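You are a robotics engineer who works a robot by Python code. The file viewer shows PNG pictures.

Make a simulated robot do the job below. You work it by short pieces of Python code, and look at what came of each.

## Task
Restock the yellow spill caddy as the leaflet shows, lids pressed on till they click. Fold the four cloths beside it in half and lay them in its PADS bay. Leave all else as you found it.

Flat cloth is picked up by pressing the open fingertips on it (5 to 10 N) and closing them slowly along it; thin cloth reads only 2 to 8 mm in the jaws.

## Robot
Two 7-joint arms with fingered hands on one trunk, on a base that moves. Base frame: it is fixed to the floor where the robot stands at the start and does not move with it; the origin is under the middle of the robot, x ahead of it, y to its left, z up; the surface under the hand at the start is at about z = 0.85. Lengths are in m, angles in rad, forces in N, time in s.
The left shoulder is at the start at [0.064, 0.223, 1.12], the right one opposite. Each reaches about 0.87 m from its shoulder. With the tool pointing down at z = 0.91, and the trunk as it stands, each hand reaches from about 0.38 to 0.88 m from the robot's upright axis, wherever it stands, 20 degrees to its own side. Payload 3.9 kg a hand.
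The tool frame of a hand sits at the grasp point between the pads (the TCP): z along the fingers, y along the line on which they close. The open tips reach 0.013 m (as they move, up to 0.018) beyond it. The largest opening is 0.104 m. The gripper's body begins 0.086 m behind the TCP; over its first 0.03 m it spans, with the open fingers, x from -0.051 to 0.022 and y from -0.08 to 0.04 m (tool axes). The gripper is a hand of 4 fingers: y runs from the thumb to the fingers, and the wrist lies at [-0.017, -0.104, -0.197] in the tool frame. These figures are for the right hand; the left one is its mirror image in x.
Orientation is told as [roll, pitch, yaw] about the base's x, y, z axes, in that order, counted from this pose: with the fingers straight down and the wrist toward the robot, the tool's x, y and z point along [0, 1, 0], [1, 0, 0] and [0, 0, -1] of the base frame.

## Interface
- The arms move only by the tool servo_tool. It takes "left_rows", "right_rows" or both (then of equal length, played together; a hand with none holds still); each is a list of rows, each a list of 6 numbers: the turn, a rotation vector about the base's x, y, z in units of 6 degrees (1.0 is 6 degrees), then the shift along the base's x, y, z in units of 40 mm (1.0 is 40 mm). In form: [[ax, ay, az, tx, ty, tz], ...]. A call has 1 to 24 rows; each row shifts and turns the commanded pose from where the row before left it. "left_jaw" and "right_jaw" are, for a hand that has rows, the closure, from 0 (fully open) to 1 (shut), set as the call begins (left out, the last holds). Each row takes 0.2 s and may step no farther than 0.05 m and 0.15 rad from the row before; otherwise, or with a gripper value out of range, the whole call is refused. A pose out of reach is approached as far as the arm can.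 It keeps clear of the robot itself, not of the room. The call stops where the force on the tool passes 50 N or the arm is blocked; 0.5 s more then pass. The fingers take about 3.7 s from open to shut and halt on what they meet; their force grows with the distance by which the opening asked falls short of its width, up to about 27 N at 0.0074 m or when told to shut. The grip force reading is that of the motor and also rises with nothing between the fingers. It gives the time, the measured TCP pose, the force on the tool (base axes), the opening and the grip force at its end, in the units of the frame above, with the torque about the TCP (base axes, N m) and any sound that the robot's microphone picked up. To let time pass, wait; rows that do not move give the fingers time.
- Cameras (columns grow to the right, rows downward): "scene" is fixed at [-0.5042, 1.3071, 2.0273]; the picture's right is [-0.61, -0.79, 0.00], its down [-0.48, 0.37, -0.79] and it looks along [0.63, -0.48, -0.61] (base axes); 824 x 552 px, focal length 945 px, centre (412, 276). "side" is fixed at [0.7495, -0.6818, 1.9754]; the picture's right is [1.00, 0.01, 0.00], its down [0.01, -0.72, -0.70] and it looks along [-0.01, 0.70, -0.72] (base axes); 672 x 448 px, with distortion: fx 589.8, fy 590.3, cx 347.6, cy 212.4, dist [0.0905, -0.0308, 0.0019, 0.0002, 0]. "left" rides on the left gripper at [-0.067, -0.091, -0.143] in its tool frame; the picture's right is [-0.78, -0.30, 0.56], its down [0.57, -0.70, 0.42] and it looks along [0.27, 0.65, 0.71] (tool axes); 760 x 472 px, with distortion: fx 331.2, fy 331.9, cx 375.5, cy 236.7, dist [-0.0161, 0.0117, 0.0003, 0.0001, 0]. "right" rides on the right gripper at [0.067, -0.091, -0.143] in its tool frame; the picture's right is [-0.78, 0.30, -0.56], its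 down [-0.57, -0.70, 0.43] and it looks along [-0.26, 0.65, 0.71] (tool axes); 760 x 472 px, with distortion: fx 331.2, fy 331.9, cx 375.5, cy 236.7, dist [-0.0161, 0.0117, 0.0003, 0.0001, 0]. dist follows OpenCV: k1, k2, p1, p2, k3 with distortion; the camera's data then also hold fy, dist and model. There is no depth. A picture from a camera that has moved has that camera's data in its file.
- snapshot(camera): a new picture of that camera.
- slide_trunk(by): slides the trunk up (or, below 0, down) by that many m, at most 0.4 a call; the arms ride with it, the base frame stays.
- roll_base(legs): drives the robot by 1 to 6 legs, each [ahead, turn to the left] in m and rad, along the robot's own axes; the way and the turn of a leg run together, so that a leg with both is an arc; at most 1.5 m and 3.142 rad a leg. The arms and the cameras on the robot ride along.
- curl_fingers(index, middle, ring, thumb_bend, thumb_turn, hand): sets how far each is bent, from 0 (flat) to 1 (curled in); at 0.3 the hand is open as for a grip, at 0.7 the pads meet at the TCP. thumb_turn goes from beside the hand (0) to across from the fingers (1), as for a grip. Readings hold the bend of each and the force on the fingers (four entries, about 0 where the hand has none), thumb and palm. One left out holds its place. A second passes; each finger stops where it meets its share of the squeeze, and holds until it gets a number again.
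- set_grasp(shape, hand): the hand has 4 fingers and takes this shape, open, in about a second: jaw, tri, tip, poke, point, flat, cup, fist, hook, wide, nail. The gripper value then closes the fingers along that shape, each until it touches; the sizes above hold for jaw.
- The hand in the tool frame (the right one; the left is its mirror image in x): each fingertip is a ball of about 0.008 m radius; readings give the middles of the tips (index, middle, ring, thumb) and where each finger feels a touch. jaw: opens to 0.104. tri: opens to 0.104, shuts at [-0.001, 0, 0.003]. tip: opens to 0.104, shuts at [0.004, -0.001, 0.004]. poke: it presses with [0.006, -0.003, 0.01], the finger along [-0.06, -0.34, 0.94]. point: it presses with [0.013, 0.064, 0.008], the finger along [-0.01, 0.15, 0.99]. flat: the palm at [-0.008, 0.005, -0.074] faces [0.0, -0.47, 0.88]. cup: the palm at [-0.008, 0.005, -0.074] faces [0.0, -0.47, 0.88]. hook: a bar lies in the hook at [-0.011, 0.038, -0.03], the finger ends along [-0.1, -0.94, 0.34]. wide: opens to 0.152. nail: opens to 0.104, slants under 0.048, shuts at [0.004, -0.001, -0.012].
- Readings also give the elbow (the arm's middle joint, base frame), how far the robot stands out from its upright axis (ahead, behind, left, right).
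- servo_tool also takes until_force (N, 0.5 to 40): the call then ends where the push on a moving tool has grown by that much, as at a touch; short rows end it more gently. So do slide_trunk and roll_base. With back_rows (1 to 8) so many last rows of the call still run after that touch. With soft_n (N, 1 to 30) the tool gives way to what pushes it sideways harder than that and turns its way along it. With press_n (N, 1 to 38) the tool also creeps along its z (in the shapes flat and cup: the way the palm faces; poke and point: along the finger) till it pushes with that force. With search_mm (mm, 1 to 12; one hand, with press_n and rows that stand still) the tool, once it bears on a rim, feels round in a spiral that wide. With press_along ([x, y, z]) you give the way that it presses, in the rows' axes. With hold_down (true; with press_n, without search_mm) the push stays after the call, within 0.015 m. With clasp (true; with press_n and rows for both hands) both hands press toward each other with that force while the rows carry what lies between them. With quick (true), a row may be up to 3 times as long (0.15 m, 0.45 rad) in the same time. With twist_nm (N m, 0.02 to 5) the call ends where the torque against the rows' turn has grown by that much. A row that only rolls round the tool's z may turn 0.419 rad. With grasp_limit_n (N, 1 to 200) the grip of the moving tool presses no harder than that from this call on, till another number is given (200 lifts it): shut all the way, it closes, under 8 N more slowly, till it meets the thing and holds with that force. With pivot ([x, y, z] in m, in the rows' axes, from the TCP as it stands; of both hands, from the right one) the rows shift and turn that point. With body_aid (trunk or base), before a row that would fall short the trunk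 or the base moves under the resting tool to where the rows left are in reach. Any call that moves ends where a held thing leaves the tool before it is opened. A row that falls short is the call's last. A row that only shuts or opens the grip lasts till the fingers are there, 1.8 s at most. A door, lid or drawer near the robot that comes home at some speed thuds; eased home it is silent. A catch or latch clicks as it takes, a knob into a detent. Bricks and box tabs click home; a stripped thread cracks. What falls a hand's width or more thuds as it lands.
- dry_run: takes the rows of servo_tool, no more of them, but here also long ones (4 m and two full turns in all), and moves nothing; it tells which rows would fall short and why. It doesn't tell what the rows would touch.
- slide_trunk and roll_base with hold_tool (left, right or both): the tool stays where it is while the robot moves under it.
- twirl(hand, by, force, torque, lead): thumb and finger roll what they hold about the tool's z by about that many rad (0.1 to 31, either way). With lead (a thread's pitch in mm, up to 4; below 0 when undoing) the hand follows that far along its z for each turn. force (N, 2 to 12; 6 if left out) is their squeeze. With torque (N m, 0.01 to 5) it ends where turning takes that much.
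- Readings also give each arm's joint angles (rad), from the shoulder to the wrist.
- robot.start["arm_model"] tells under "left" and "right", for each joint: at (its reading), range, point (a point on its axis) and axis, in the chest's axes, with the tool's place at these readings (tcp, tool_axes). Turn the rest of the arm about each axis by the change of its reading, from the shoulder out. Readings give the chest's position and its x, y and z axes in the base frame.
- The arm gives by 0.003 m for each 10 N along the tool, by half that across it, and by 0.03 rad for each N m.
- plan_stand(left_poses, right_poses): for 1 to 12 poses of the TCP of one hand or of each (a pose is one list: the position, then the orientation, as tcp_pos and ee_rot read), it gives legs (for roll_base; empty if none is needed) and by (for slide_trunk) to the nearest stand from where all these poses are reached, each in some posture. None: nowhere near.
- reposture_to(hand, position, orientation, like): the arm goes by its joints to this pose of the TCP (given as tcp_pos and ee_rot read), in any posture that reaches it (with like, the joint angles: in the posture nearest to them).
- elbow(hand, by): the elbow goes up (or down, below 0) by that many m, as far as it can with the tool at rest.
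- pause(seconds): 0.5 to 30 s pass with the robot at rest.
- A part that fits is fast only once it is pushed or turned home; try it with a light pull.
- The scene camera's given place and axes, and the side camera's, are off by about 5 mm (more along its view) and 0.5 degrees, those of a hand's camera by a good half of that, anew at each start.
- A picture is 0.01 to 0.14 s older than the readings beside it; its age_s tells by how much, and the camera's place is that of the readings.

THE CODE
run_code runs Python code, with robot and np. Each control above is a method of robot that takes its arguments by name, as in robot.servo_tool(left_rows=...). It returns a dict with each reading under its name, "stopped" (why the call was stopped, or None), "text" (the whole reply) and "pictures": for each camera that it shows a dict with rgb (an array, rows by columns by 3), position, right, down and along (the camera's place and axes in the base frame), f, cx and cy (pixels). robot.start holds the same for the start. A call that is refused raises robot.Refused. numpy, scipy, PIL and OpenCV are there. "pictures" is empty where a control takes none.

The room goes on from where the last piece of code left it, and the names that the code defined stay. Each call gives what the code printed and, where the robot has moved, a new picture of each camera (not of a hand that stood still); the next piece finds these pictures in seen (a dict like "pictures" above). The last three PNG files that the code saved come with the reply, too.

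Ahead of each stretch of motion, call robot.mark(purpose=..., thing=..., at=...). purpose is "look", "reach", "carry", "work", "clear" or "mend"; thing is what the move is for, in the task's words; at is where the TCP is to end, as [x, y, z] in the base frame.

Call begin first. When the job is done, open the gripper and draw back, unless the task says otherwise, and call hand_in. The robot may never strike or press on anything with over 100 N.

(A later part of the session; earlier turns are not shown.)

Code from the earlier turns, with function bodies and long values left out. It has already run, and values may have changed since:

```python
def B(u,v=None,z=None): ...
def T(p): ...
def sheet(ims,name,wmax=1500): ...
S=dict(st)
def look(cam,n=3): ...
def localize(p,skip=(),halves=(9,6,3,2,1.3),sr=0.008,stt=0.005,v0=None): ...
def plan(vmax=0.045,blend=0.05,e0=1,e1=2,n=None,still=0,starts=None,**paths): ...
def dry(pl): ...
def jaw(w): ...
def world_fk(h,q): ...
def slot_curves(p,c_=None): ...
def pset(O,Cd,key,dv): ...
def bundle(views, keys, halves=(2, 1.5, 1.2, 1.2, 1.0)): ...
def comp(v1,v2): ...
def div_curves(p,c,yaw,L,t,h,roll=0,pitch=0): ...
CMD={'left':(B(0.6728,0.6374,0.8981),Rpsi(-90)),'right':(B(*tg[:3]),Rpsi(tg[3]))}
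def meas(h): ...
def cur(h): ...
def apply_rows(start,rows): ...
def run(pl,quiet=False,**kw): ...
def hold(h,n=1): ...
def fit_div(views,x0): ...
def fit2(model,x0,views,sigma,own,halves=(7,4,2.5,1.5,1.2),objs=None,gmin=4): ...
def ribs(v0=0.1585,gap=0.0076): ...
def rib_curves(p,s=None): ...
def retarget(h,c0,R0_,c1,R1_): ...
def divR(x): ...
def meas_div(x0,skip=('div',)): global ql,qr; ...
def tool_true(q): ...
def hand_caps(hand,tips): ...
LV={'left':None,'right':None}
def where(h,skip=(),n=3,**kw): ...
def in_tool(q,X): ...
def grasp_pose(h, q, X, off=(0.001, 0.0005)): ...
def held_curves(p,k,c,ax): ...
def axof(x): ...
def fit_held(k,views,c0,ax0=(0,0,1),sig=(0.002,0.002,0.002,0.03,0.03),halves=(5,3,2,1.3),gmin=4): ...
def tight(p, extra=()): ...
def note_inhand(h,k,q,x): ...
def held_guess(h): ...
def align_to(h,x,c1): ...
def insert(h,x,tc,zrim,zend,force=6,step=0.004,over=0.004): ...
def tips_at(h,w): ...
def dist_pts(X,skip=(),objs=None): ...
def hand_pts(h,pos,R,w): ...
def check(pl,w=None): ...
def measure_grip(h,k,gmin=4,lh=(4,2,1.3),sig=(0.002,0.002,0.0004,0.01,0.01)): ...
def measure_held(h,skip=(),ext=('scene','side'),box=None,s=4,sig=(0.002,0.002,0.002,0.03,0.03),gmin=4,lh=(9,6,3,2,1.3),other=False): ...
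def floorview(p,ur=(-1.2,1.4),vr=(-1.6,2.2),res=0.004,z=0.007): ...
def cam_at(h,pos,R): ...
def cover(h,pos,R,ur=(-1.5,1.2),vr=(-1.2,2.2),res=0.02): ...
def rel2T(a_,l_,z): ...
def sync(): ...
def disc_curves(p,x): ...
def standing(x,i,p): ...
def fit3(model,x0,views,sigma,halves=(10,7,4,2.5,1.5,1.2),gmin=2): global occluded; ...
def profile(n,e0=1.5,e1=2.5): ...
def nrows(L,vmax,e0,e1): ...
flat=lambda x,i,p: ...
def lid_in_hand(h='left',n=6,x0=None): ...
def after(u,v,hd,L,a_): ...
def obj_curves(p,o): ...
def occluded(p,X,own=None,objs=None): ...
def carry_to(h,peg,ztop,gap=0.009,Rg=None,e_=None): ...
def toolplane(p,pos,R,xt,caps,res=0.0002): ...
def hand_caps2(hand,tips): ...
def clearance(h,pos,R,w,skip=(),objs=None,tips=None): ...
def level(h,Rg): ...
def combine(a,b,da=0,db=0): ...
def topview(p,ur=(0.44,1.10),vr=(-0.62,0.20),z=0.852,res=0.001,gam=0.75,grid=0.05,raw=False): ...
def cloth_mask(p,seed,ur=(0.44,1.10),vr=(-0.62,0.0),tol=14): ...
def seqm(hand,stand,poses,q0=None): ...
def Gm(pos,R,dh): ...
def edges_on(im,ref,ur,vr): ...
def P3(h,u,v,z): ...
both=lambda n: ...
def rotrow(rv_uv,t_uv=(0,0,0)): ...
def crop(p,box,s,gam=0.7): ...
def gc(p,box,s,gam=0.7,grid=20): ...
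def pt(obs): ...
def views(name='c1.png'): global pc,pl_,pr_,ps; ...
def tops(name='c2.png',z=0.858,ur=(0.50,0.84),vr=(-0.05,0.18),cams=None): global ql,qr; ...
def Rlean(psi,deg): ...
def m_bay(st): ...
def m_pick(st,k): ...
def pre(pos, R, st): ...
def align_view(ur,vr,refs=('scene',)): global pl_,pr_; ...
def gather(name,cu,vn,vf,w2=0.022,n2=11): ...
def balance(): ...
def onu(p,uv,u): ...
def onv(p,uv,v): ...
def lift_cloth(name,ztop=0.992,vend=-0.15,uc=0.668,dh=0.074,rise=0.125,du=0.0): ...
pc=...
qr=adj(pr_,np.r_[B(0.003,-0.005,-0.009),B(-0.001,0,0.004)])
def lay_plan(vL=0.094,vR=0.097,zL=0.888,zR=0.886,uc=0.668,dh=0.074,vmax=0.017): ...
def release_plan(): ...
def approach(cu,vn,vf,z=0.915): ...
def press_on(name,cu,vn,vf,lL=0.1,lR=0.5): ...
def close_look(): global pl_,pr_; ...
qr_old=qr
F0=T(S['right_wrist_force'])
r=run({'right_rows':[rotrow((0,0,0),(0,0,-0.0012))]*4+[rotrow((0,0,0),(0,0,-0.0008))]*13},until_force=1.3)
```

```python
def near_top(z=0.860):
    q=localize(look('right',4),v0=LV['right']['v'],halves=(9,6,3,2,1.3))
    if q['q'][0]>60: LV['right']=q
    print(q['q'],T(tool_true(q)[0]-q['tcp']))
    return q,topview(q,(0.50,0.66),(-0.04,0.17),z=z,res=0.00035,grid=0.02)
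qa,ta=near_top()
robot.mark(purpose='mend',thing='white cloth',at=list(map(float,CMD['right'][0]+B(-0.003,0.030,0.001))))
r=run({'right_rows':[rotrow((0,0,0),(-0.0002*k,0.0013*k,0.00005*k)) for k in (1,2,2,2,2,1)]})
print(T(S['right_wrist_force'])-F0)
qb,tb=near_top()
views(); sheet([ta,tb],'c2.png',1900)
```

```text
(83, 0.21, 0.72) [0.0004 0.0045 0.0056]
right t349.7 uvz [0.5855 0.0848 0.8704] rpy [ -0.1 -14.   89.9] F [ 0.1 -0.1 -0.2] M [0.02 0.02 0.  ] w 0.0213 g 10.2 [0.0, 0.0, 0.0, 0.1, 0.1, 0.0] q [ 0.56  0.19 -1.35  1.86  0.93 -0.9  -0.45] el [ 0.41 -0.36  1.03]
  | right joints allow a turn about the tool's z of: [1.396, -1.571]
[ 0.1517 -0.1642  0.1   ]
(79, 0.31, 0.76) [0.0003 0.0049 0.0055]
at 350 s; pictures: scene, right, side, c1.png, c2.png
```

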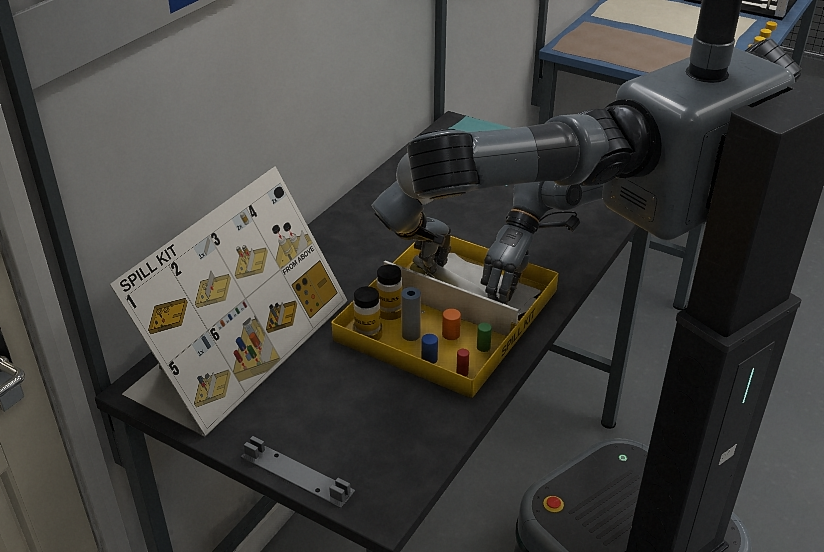

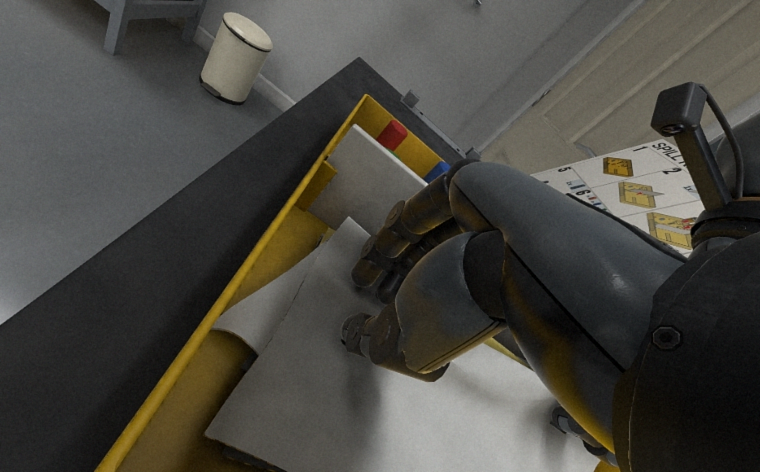

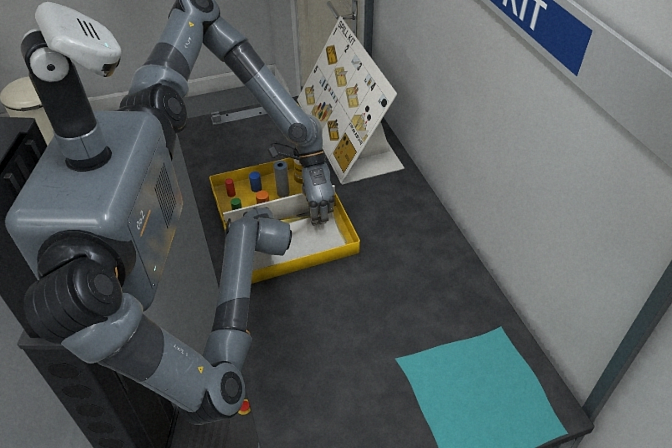

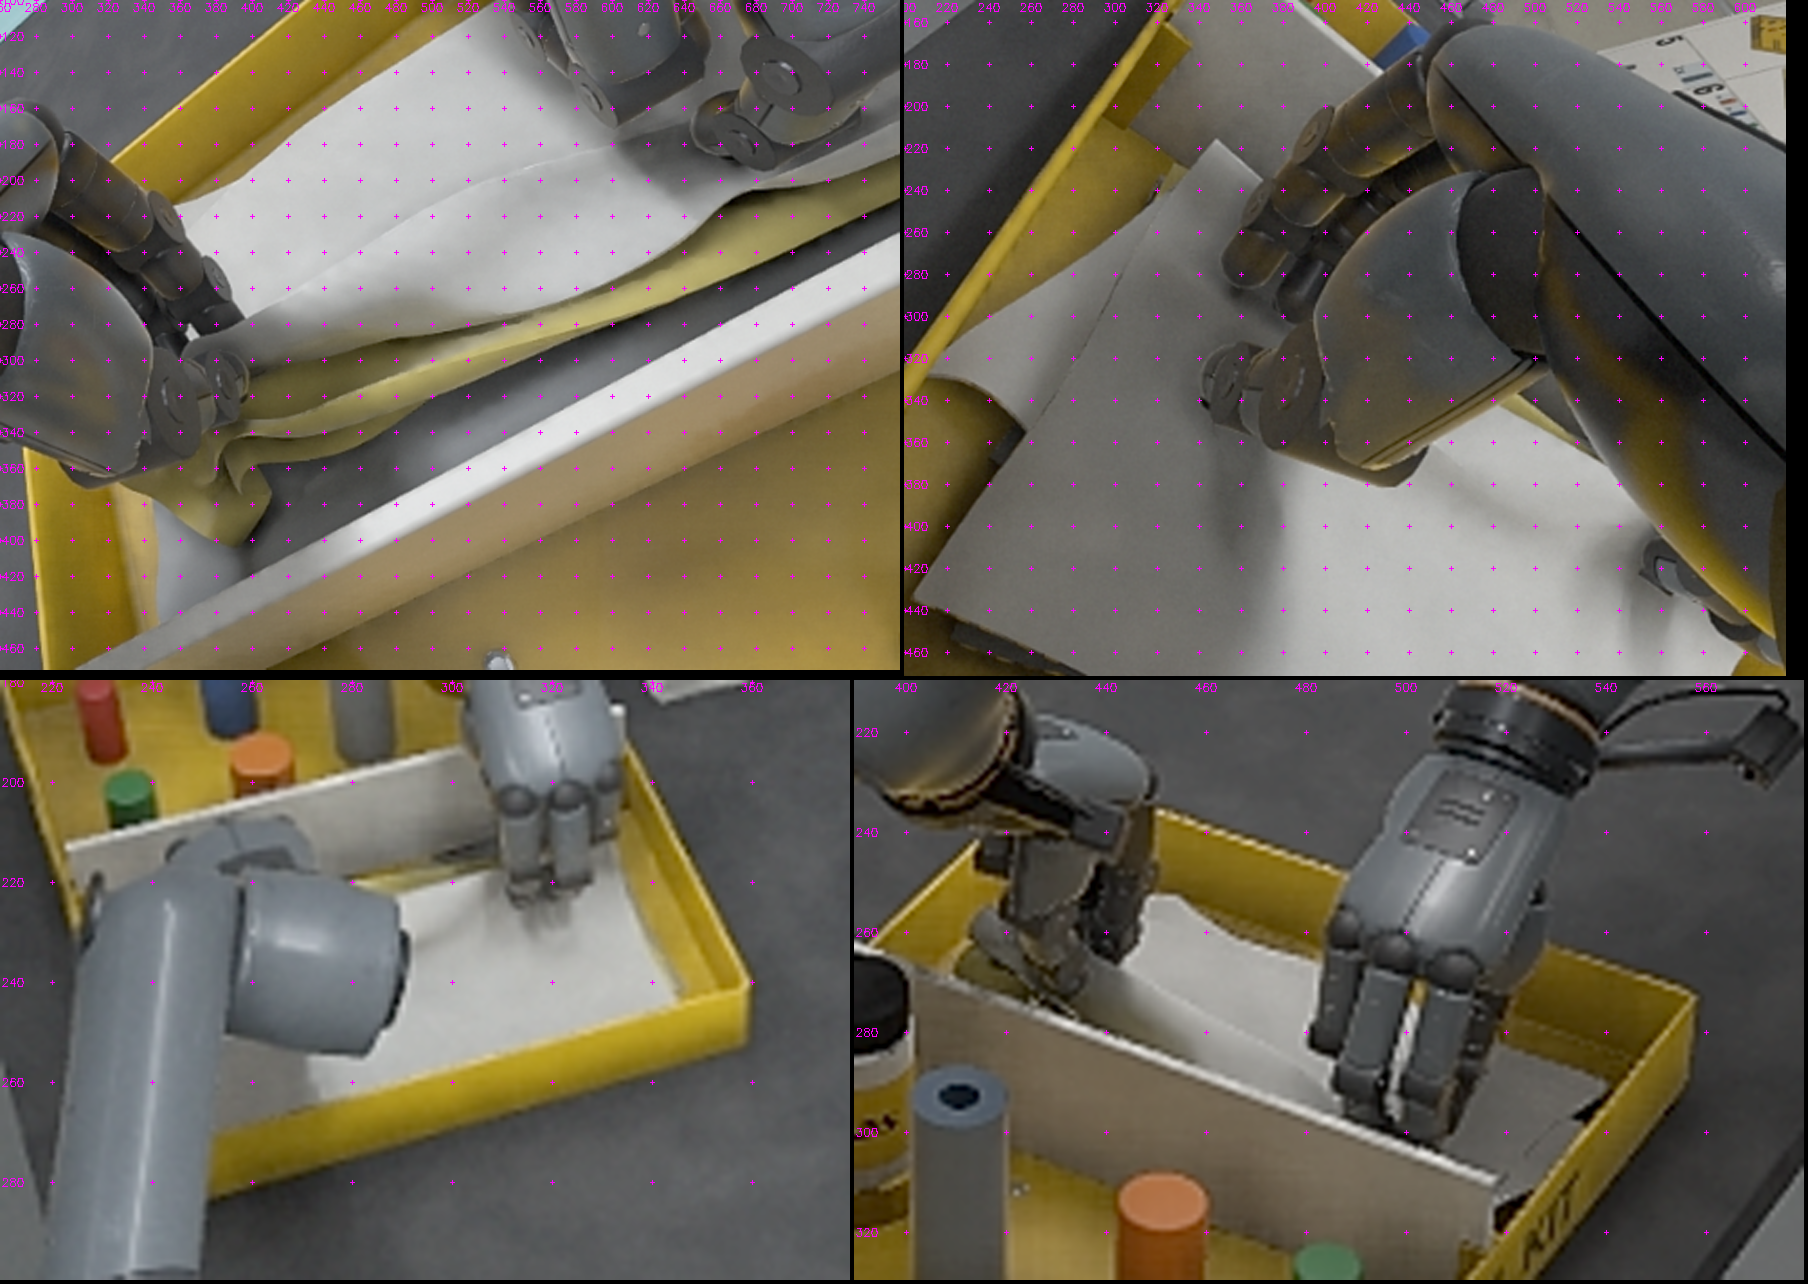

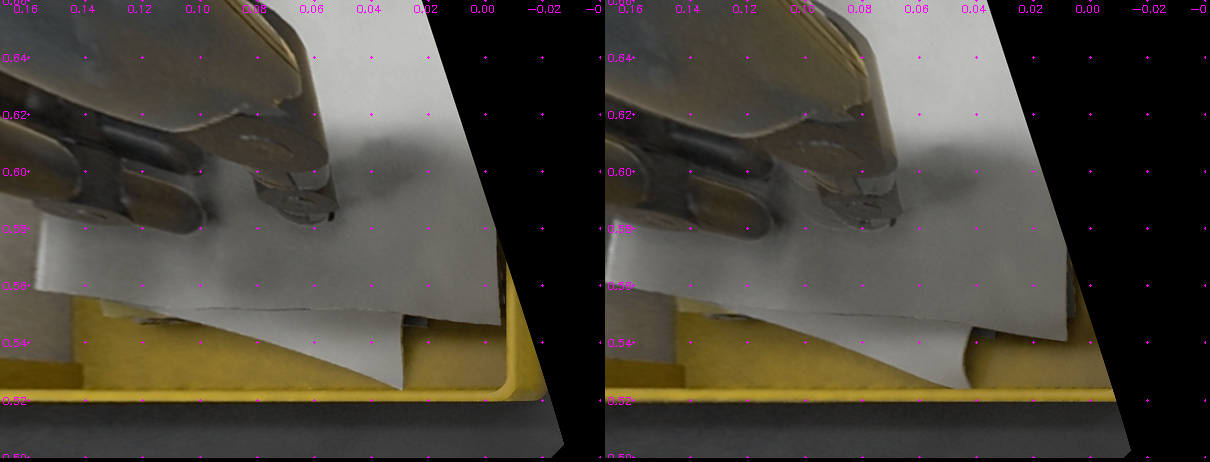

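```python
print(S['right_fingertips'])
robot.mark(purpose='mend',thing='white cloth',at=list(map(float,B(0.600,0.090,0.915))))
r=run({'right_rows':[rotrow((0,0,0),(0.00025*k,-0.0012*k,-0.00005*k)) for k in (1,2,2,2,2,1)]})
pR,RR=CMD['right']; pL,RL=CMD['left']
a=plan(n=7,e0=2,e1=2,right=[(pR+B(0.002,0.0,0.022),RR,0.012),(B(0.598,0.084,0.922),Rlean(90,8))])
b=plan(n=7,e0=2,e1=2,left=[(pL+B(-0.006,-0.020,0.040),RL)])
pl=combine(a,b,0,2)
check(pl,{'right':0.04})
r=run(pl,right_jaw=jaw(0.04))
views(); tops(z=0.862)
```

```text
[[0.0079, 0.0151, 0.0027], [-0.0112, 0.0142, 0.0039], [-0.0294, -0.0074, -0.0538], [0.0008, -0.0166, 0.0018]]
right t351.9 uvz [0.588  0.0734 0.8706] rpy [ -0.1 -14.   89.9] F [-0.2  0.3  0.3] M [ 0.03  0.02 -0.01] w 0.0174 g 0.0 [0.1, 0.1, 0.0, 0.0, 0.1, 0.1] q [ 0.57  0.22 -1.33  1.88  0.95 -0.9  -0.46] el [ 0.41 -0.37  1.03]
  | right joints allow a turn about the tool's z of: [1.396, -1.745]
   left 16:div 16:div 19:div 24 31 37 43 47 50
   right 31 34 35 34 31 29 29 29 29
   hh 81 80 78 75 71 64 62 63 63
right t354.1 uvz [0.5981 0.084  0.9215] rpy [ 0.1 -8.5 89.8] F [-0.1 -0.1 -0.4] M [ 0.02  0.   -0.02] w 0.0399 g 0.1 [0.1, 0.0, 0.0, 0.0, 0.1, 0.1] q [ 0.68  0.14 -1.3   1.91  0.92 -1.07 -0.3 ] el [ 0.45 -0.35  1.05]
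left t354.1 uvz [0.7396 0.0766 0.9354] rpy [  0.1  -0.1 -90.2] F [-0.3 -0.3  0.2] M [ 0.05 -0.05 -0.01] w 0.0066 g 9.7 [0.0, 0.1, 0.1, 0.0, 0.1, 0.0] q [ 0.54  1.9  -1.04  2.32  2.14 -0.51 -1.02] el [0.56 0.37 1.35]
  | left joints allow a turn about the tool's z of: [2.793, -0.175]
  | right joints allow a turn about the tool's z of: [0.698, -1.396]
left (8, 0.97, 0.38) true-told [0. 0. 0.]
right (164, 0.28, 0.82) true-told [-0.0002  0.0015  0.01  ]
at 354 s; pictures: scene, right, left, side, c1.png, c2.png
```

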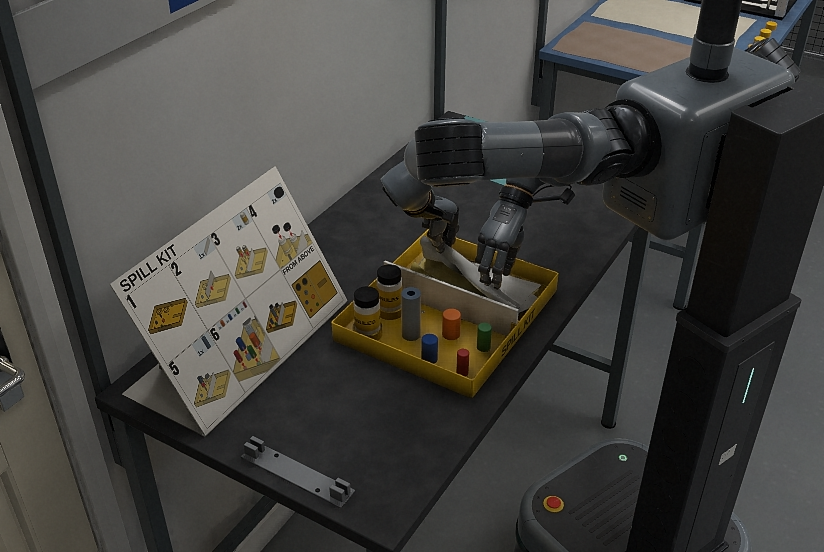

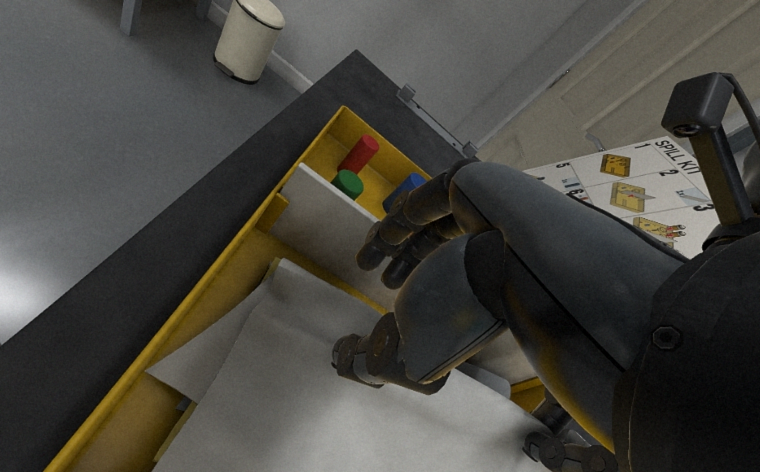

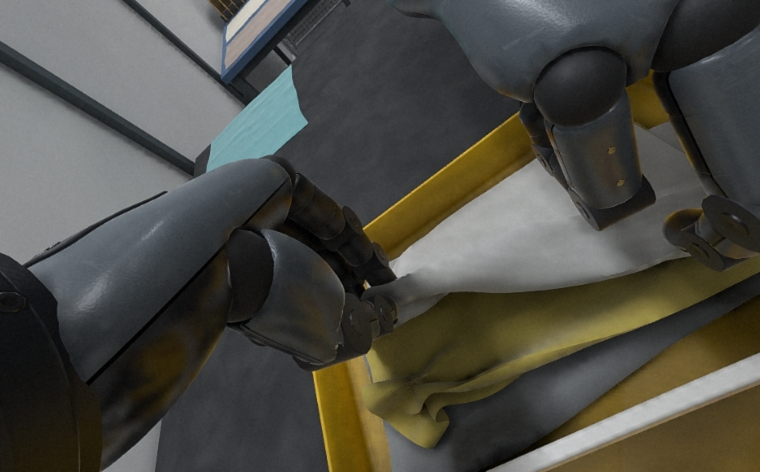

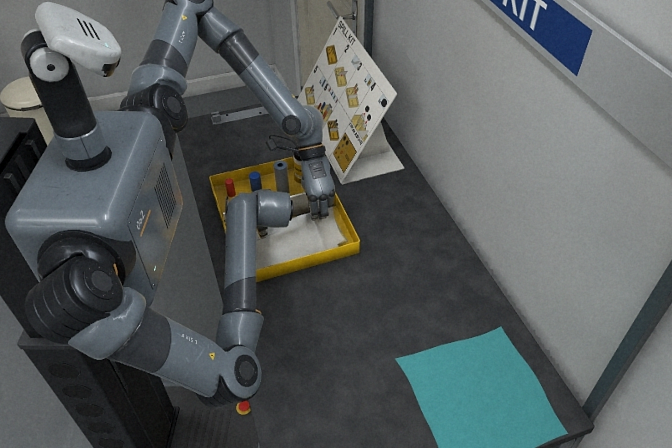

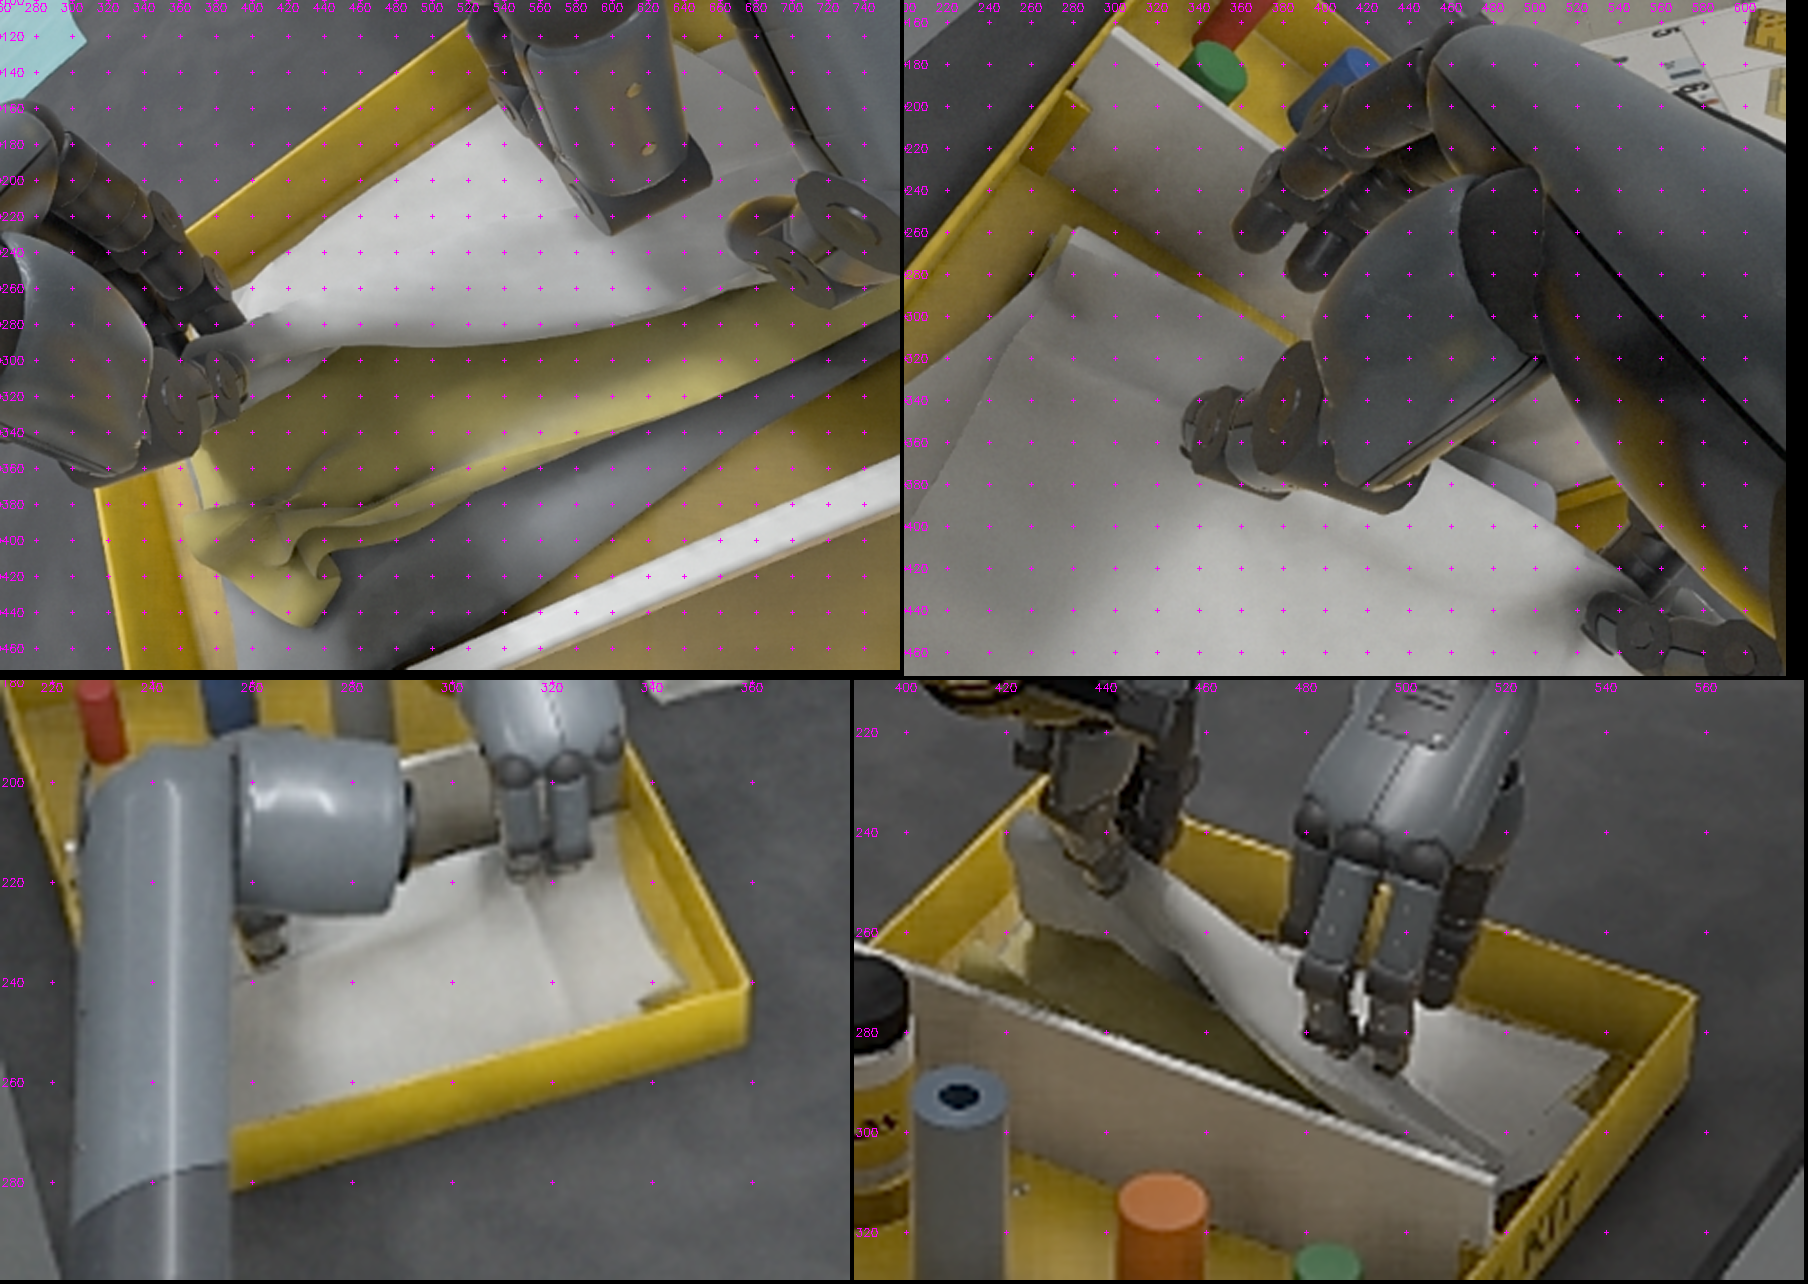

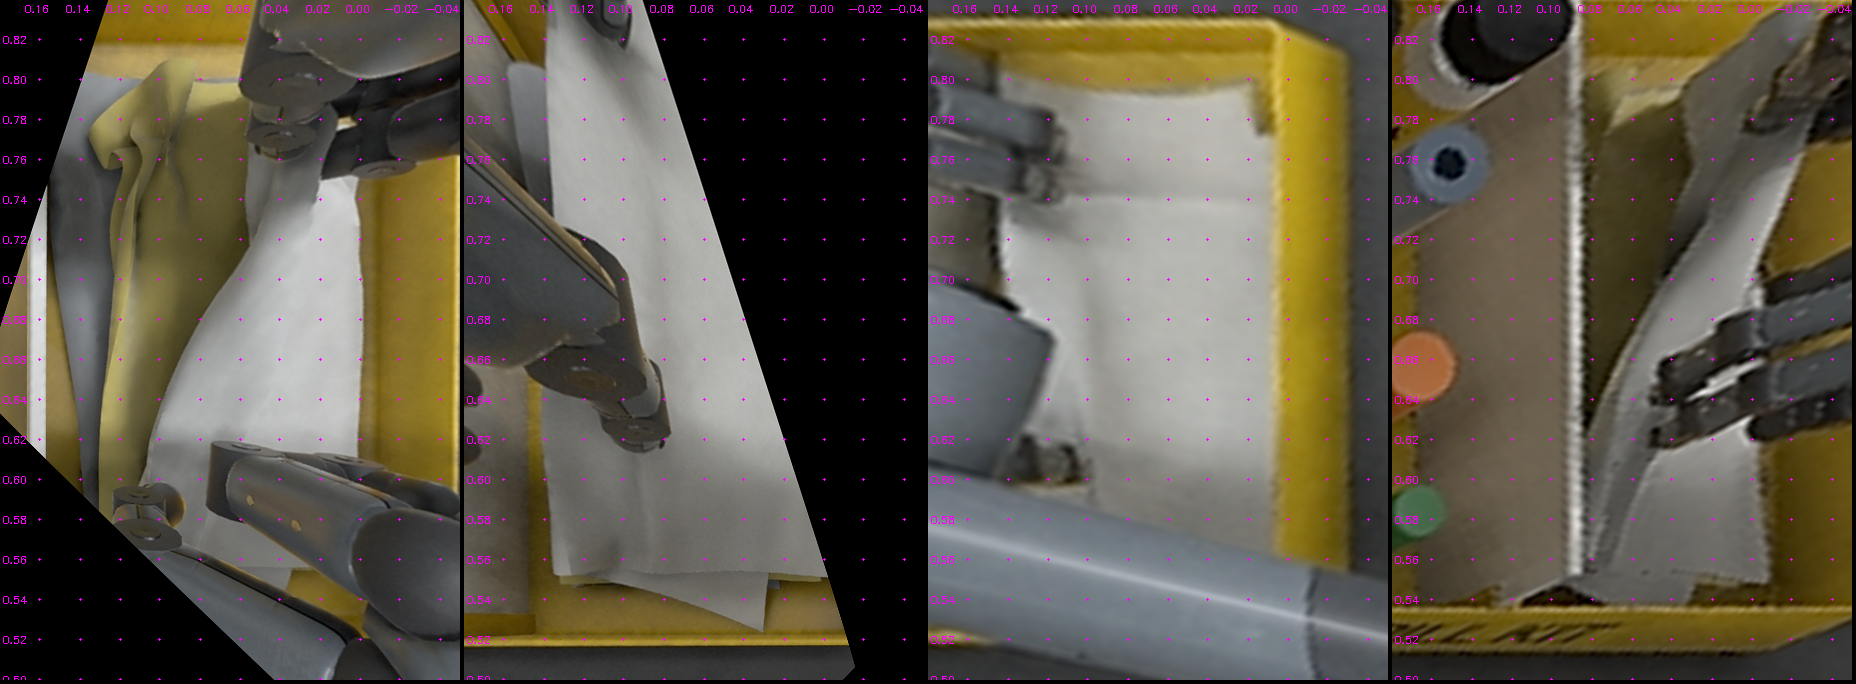

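```python
def stretch(im,lo=1,hi=99):
    a=np.asarray(im).astype(float); l,h_=np.percentile(a,[lo,hi]); return np.clip((a-l)/(h_-l)*255,0,255).astype(np.uint8)
pc8=look('scene',8); ps8=look('side',8); 
sheet([gc(pc8,(415,228,550,322),9),gc(ps8,(250,205,350,265),7),gc(qr,(200,240,560,472),2.6)],'c1.png',1950)
```

```text
at 354 s; pictures: c1.png
```

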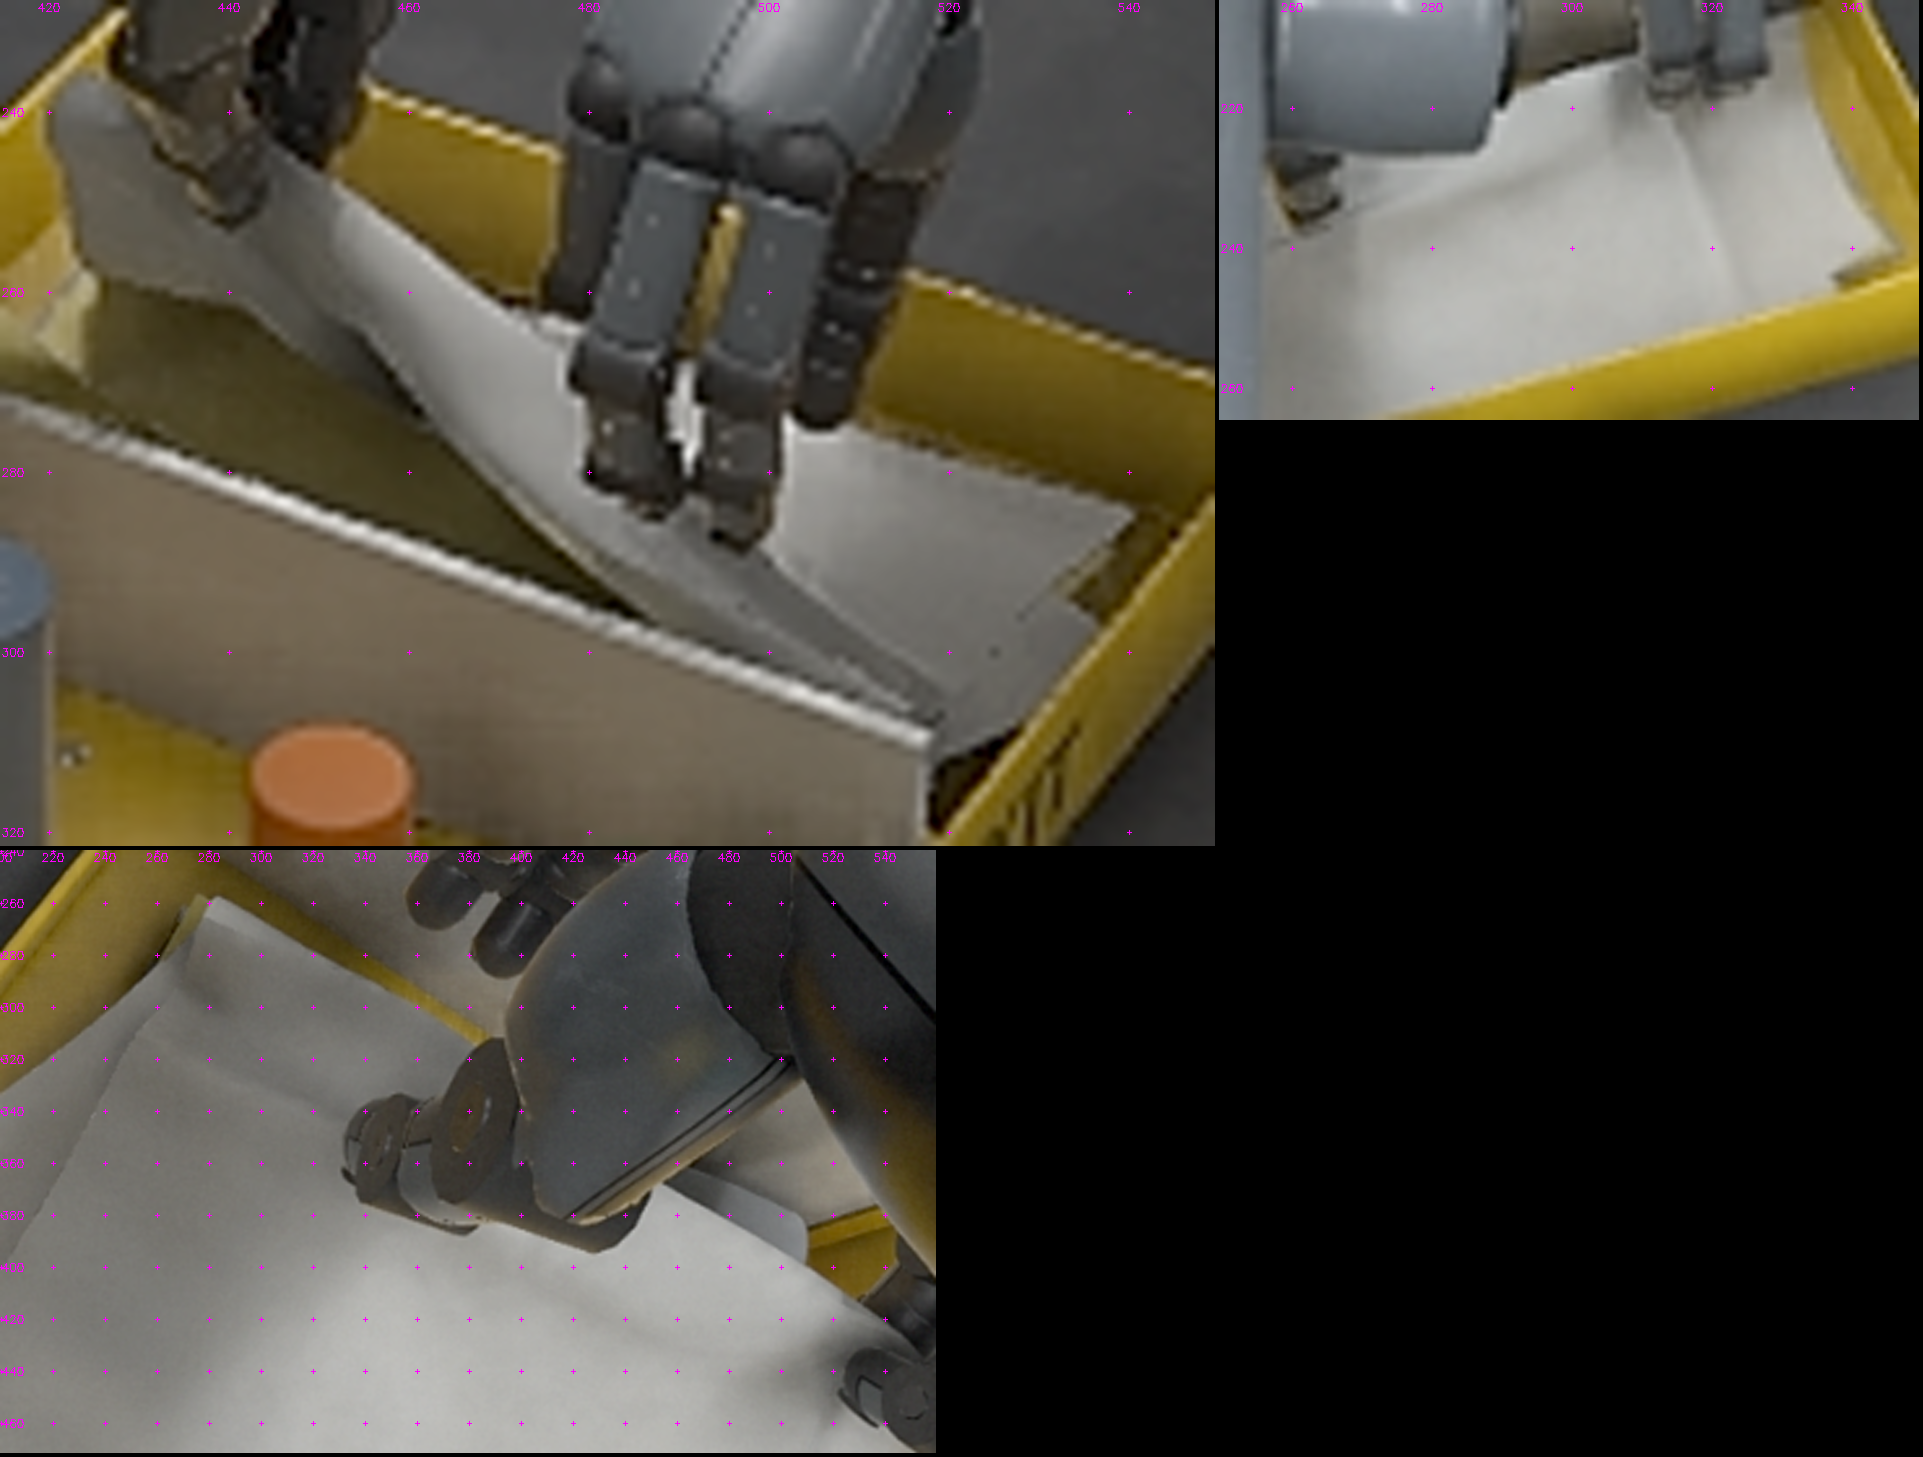

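```python
pR,RR=CMD['right']; pL,RL=CMD['left']
a=plan(n=6,e0=2,e1=2,right=[(B(0.600,0.074,0.945),Rlean(90,4))])
b=plan(n=6,e0=2,e1=2,left=[(B(0.730,0.046,0.973),RL)])
pl=combine(a,b,0,0)
check(pl,{'right':0.04})
robot.mark(purpose='mend',thing='white cloth',at=list(map(float,B(0.600,0.074,0.945))))
r=run(pl)
views(); tops(z=0.862)
pc8=look('scene',8); ps8=look('side',8); 
sheet([gc(pc8,(415,208,550,322),7),gc(ps8,(240,195,350,275),8)],'c3.png',1950)
```

```text
left 53 61 72 79 82 83
   right 30 33 37 41 45 46
   hh 62 61 59 57 55 54
right t355.9 uvz [0.6004 0.0743 0.9447] rpy [-0.  -4.4 89.8] F [ 0.1  0.2 -0.7] M [0.02 0.02 0.01] w 0.0399 g 0.0 [0.1, 0.1, 0.0, 0.0, 0.1, 0.0] q [ 0.74  0.14 -1.27  1.95  0.93 -1.17 -0.23] el [ 0.46 -0.35  1.06]
left t355.9 uvz [0.7299 0.0452 0.9735] rpy [  0.2  -0.2 -90.1] F [-0.1 -0.3  0.1] M [ 0.05 -0.02 -0.02] w 0.0066 g 10.3 [0.1, 0.0, 0.1, 0.1, 0.0, 0.1] q [ 0.59  1.94 -0.97  2.43  2.07 -0.52 -0.83] el [0.55 0.37 1.36]
  | left joints allow a turn about the tool's z of: [2.793, -0.175]
  | right joints allow a turn about the tool's z of: [0.698, -1.047]
left (2, 0.76, 0.5) true-told [0. 0. 0.]
right (180, 0.25, 0.84) true-told [-0.0004  0.0027  0.0086]
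at 356 s; pictures: scene, right, left, side, c1.png, c2.png, c3.png
```

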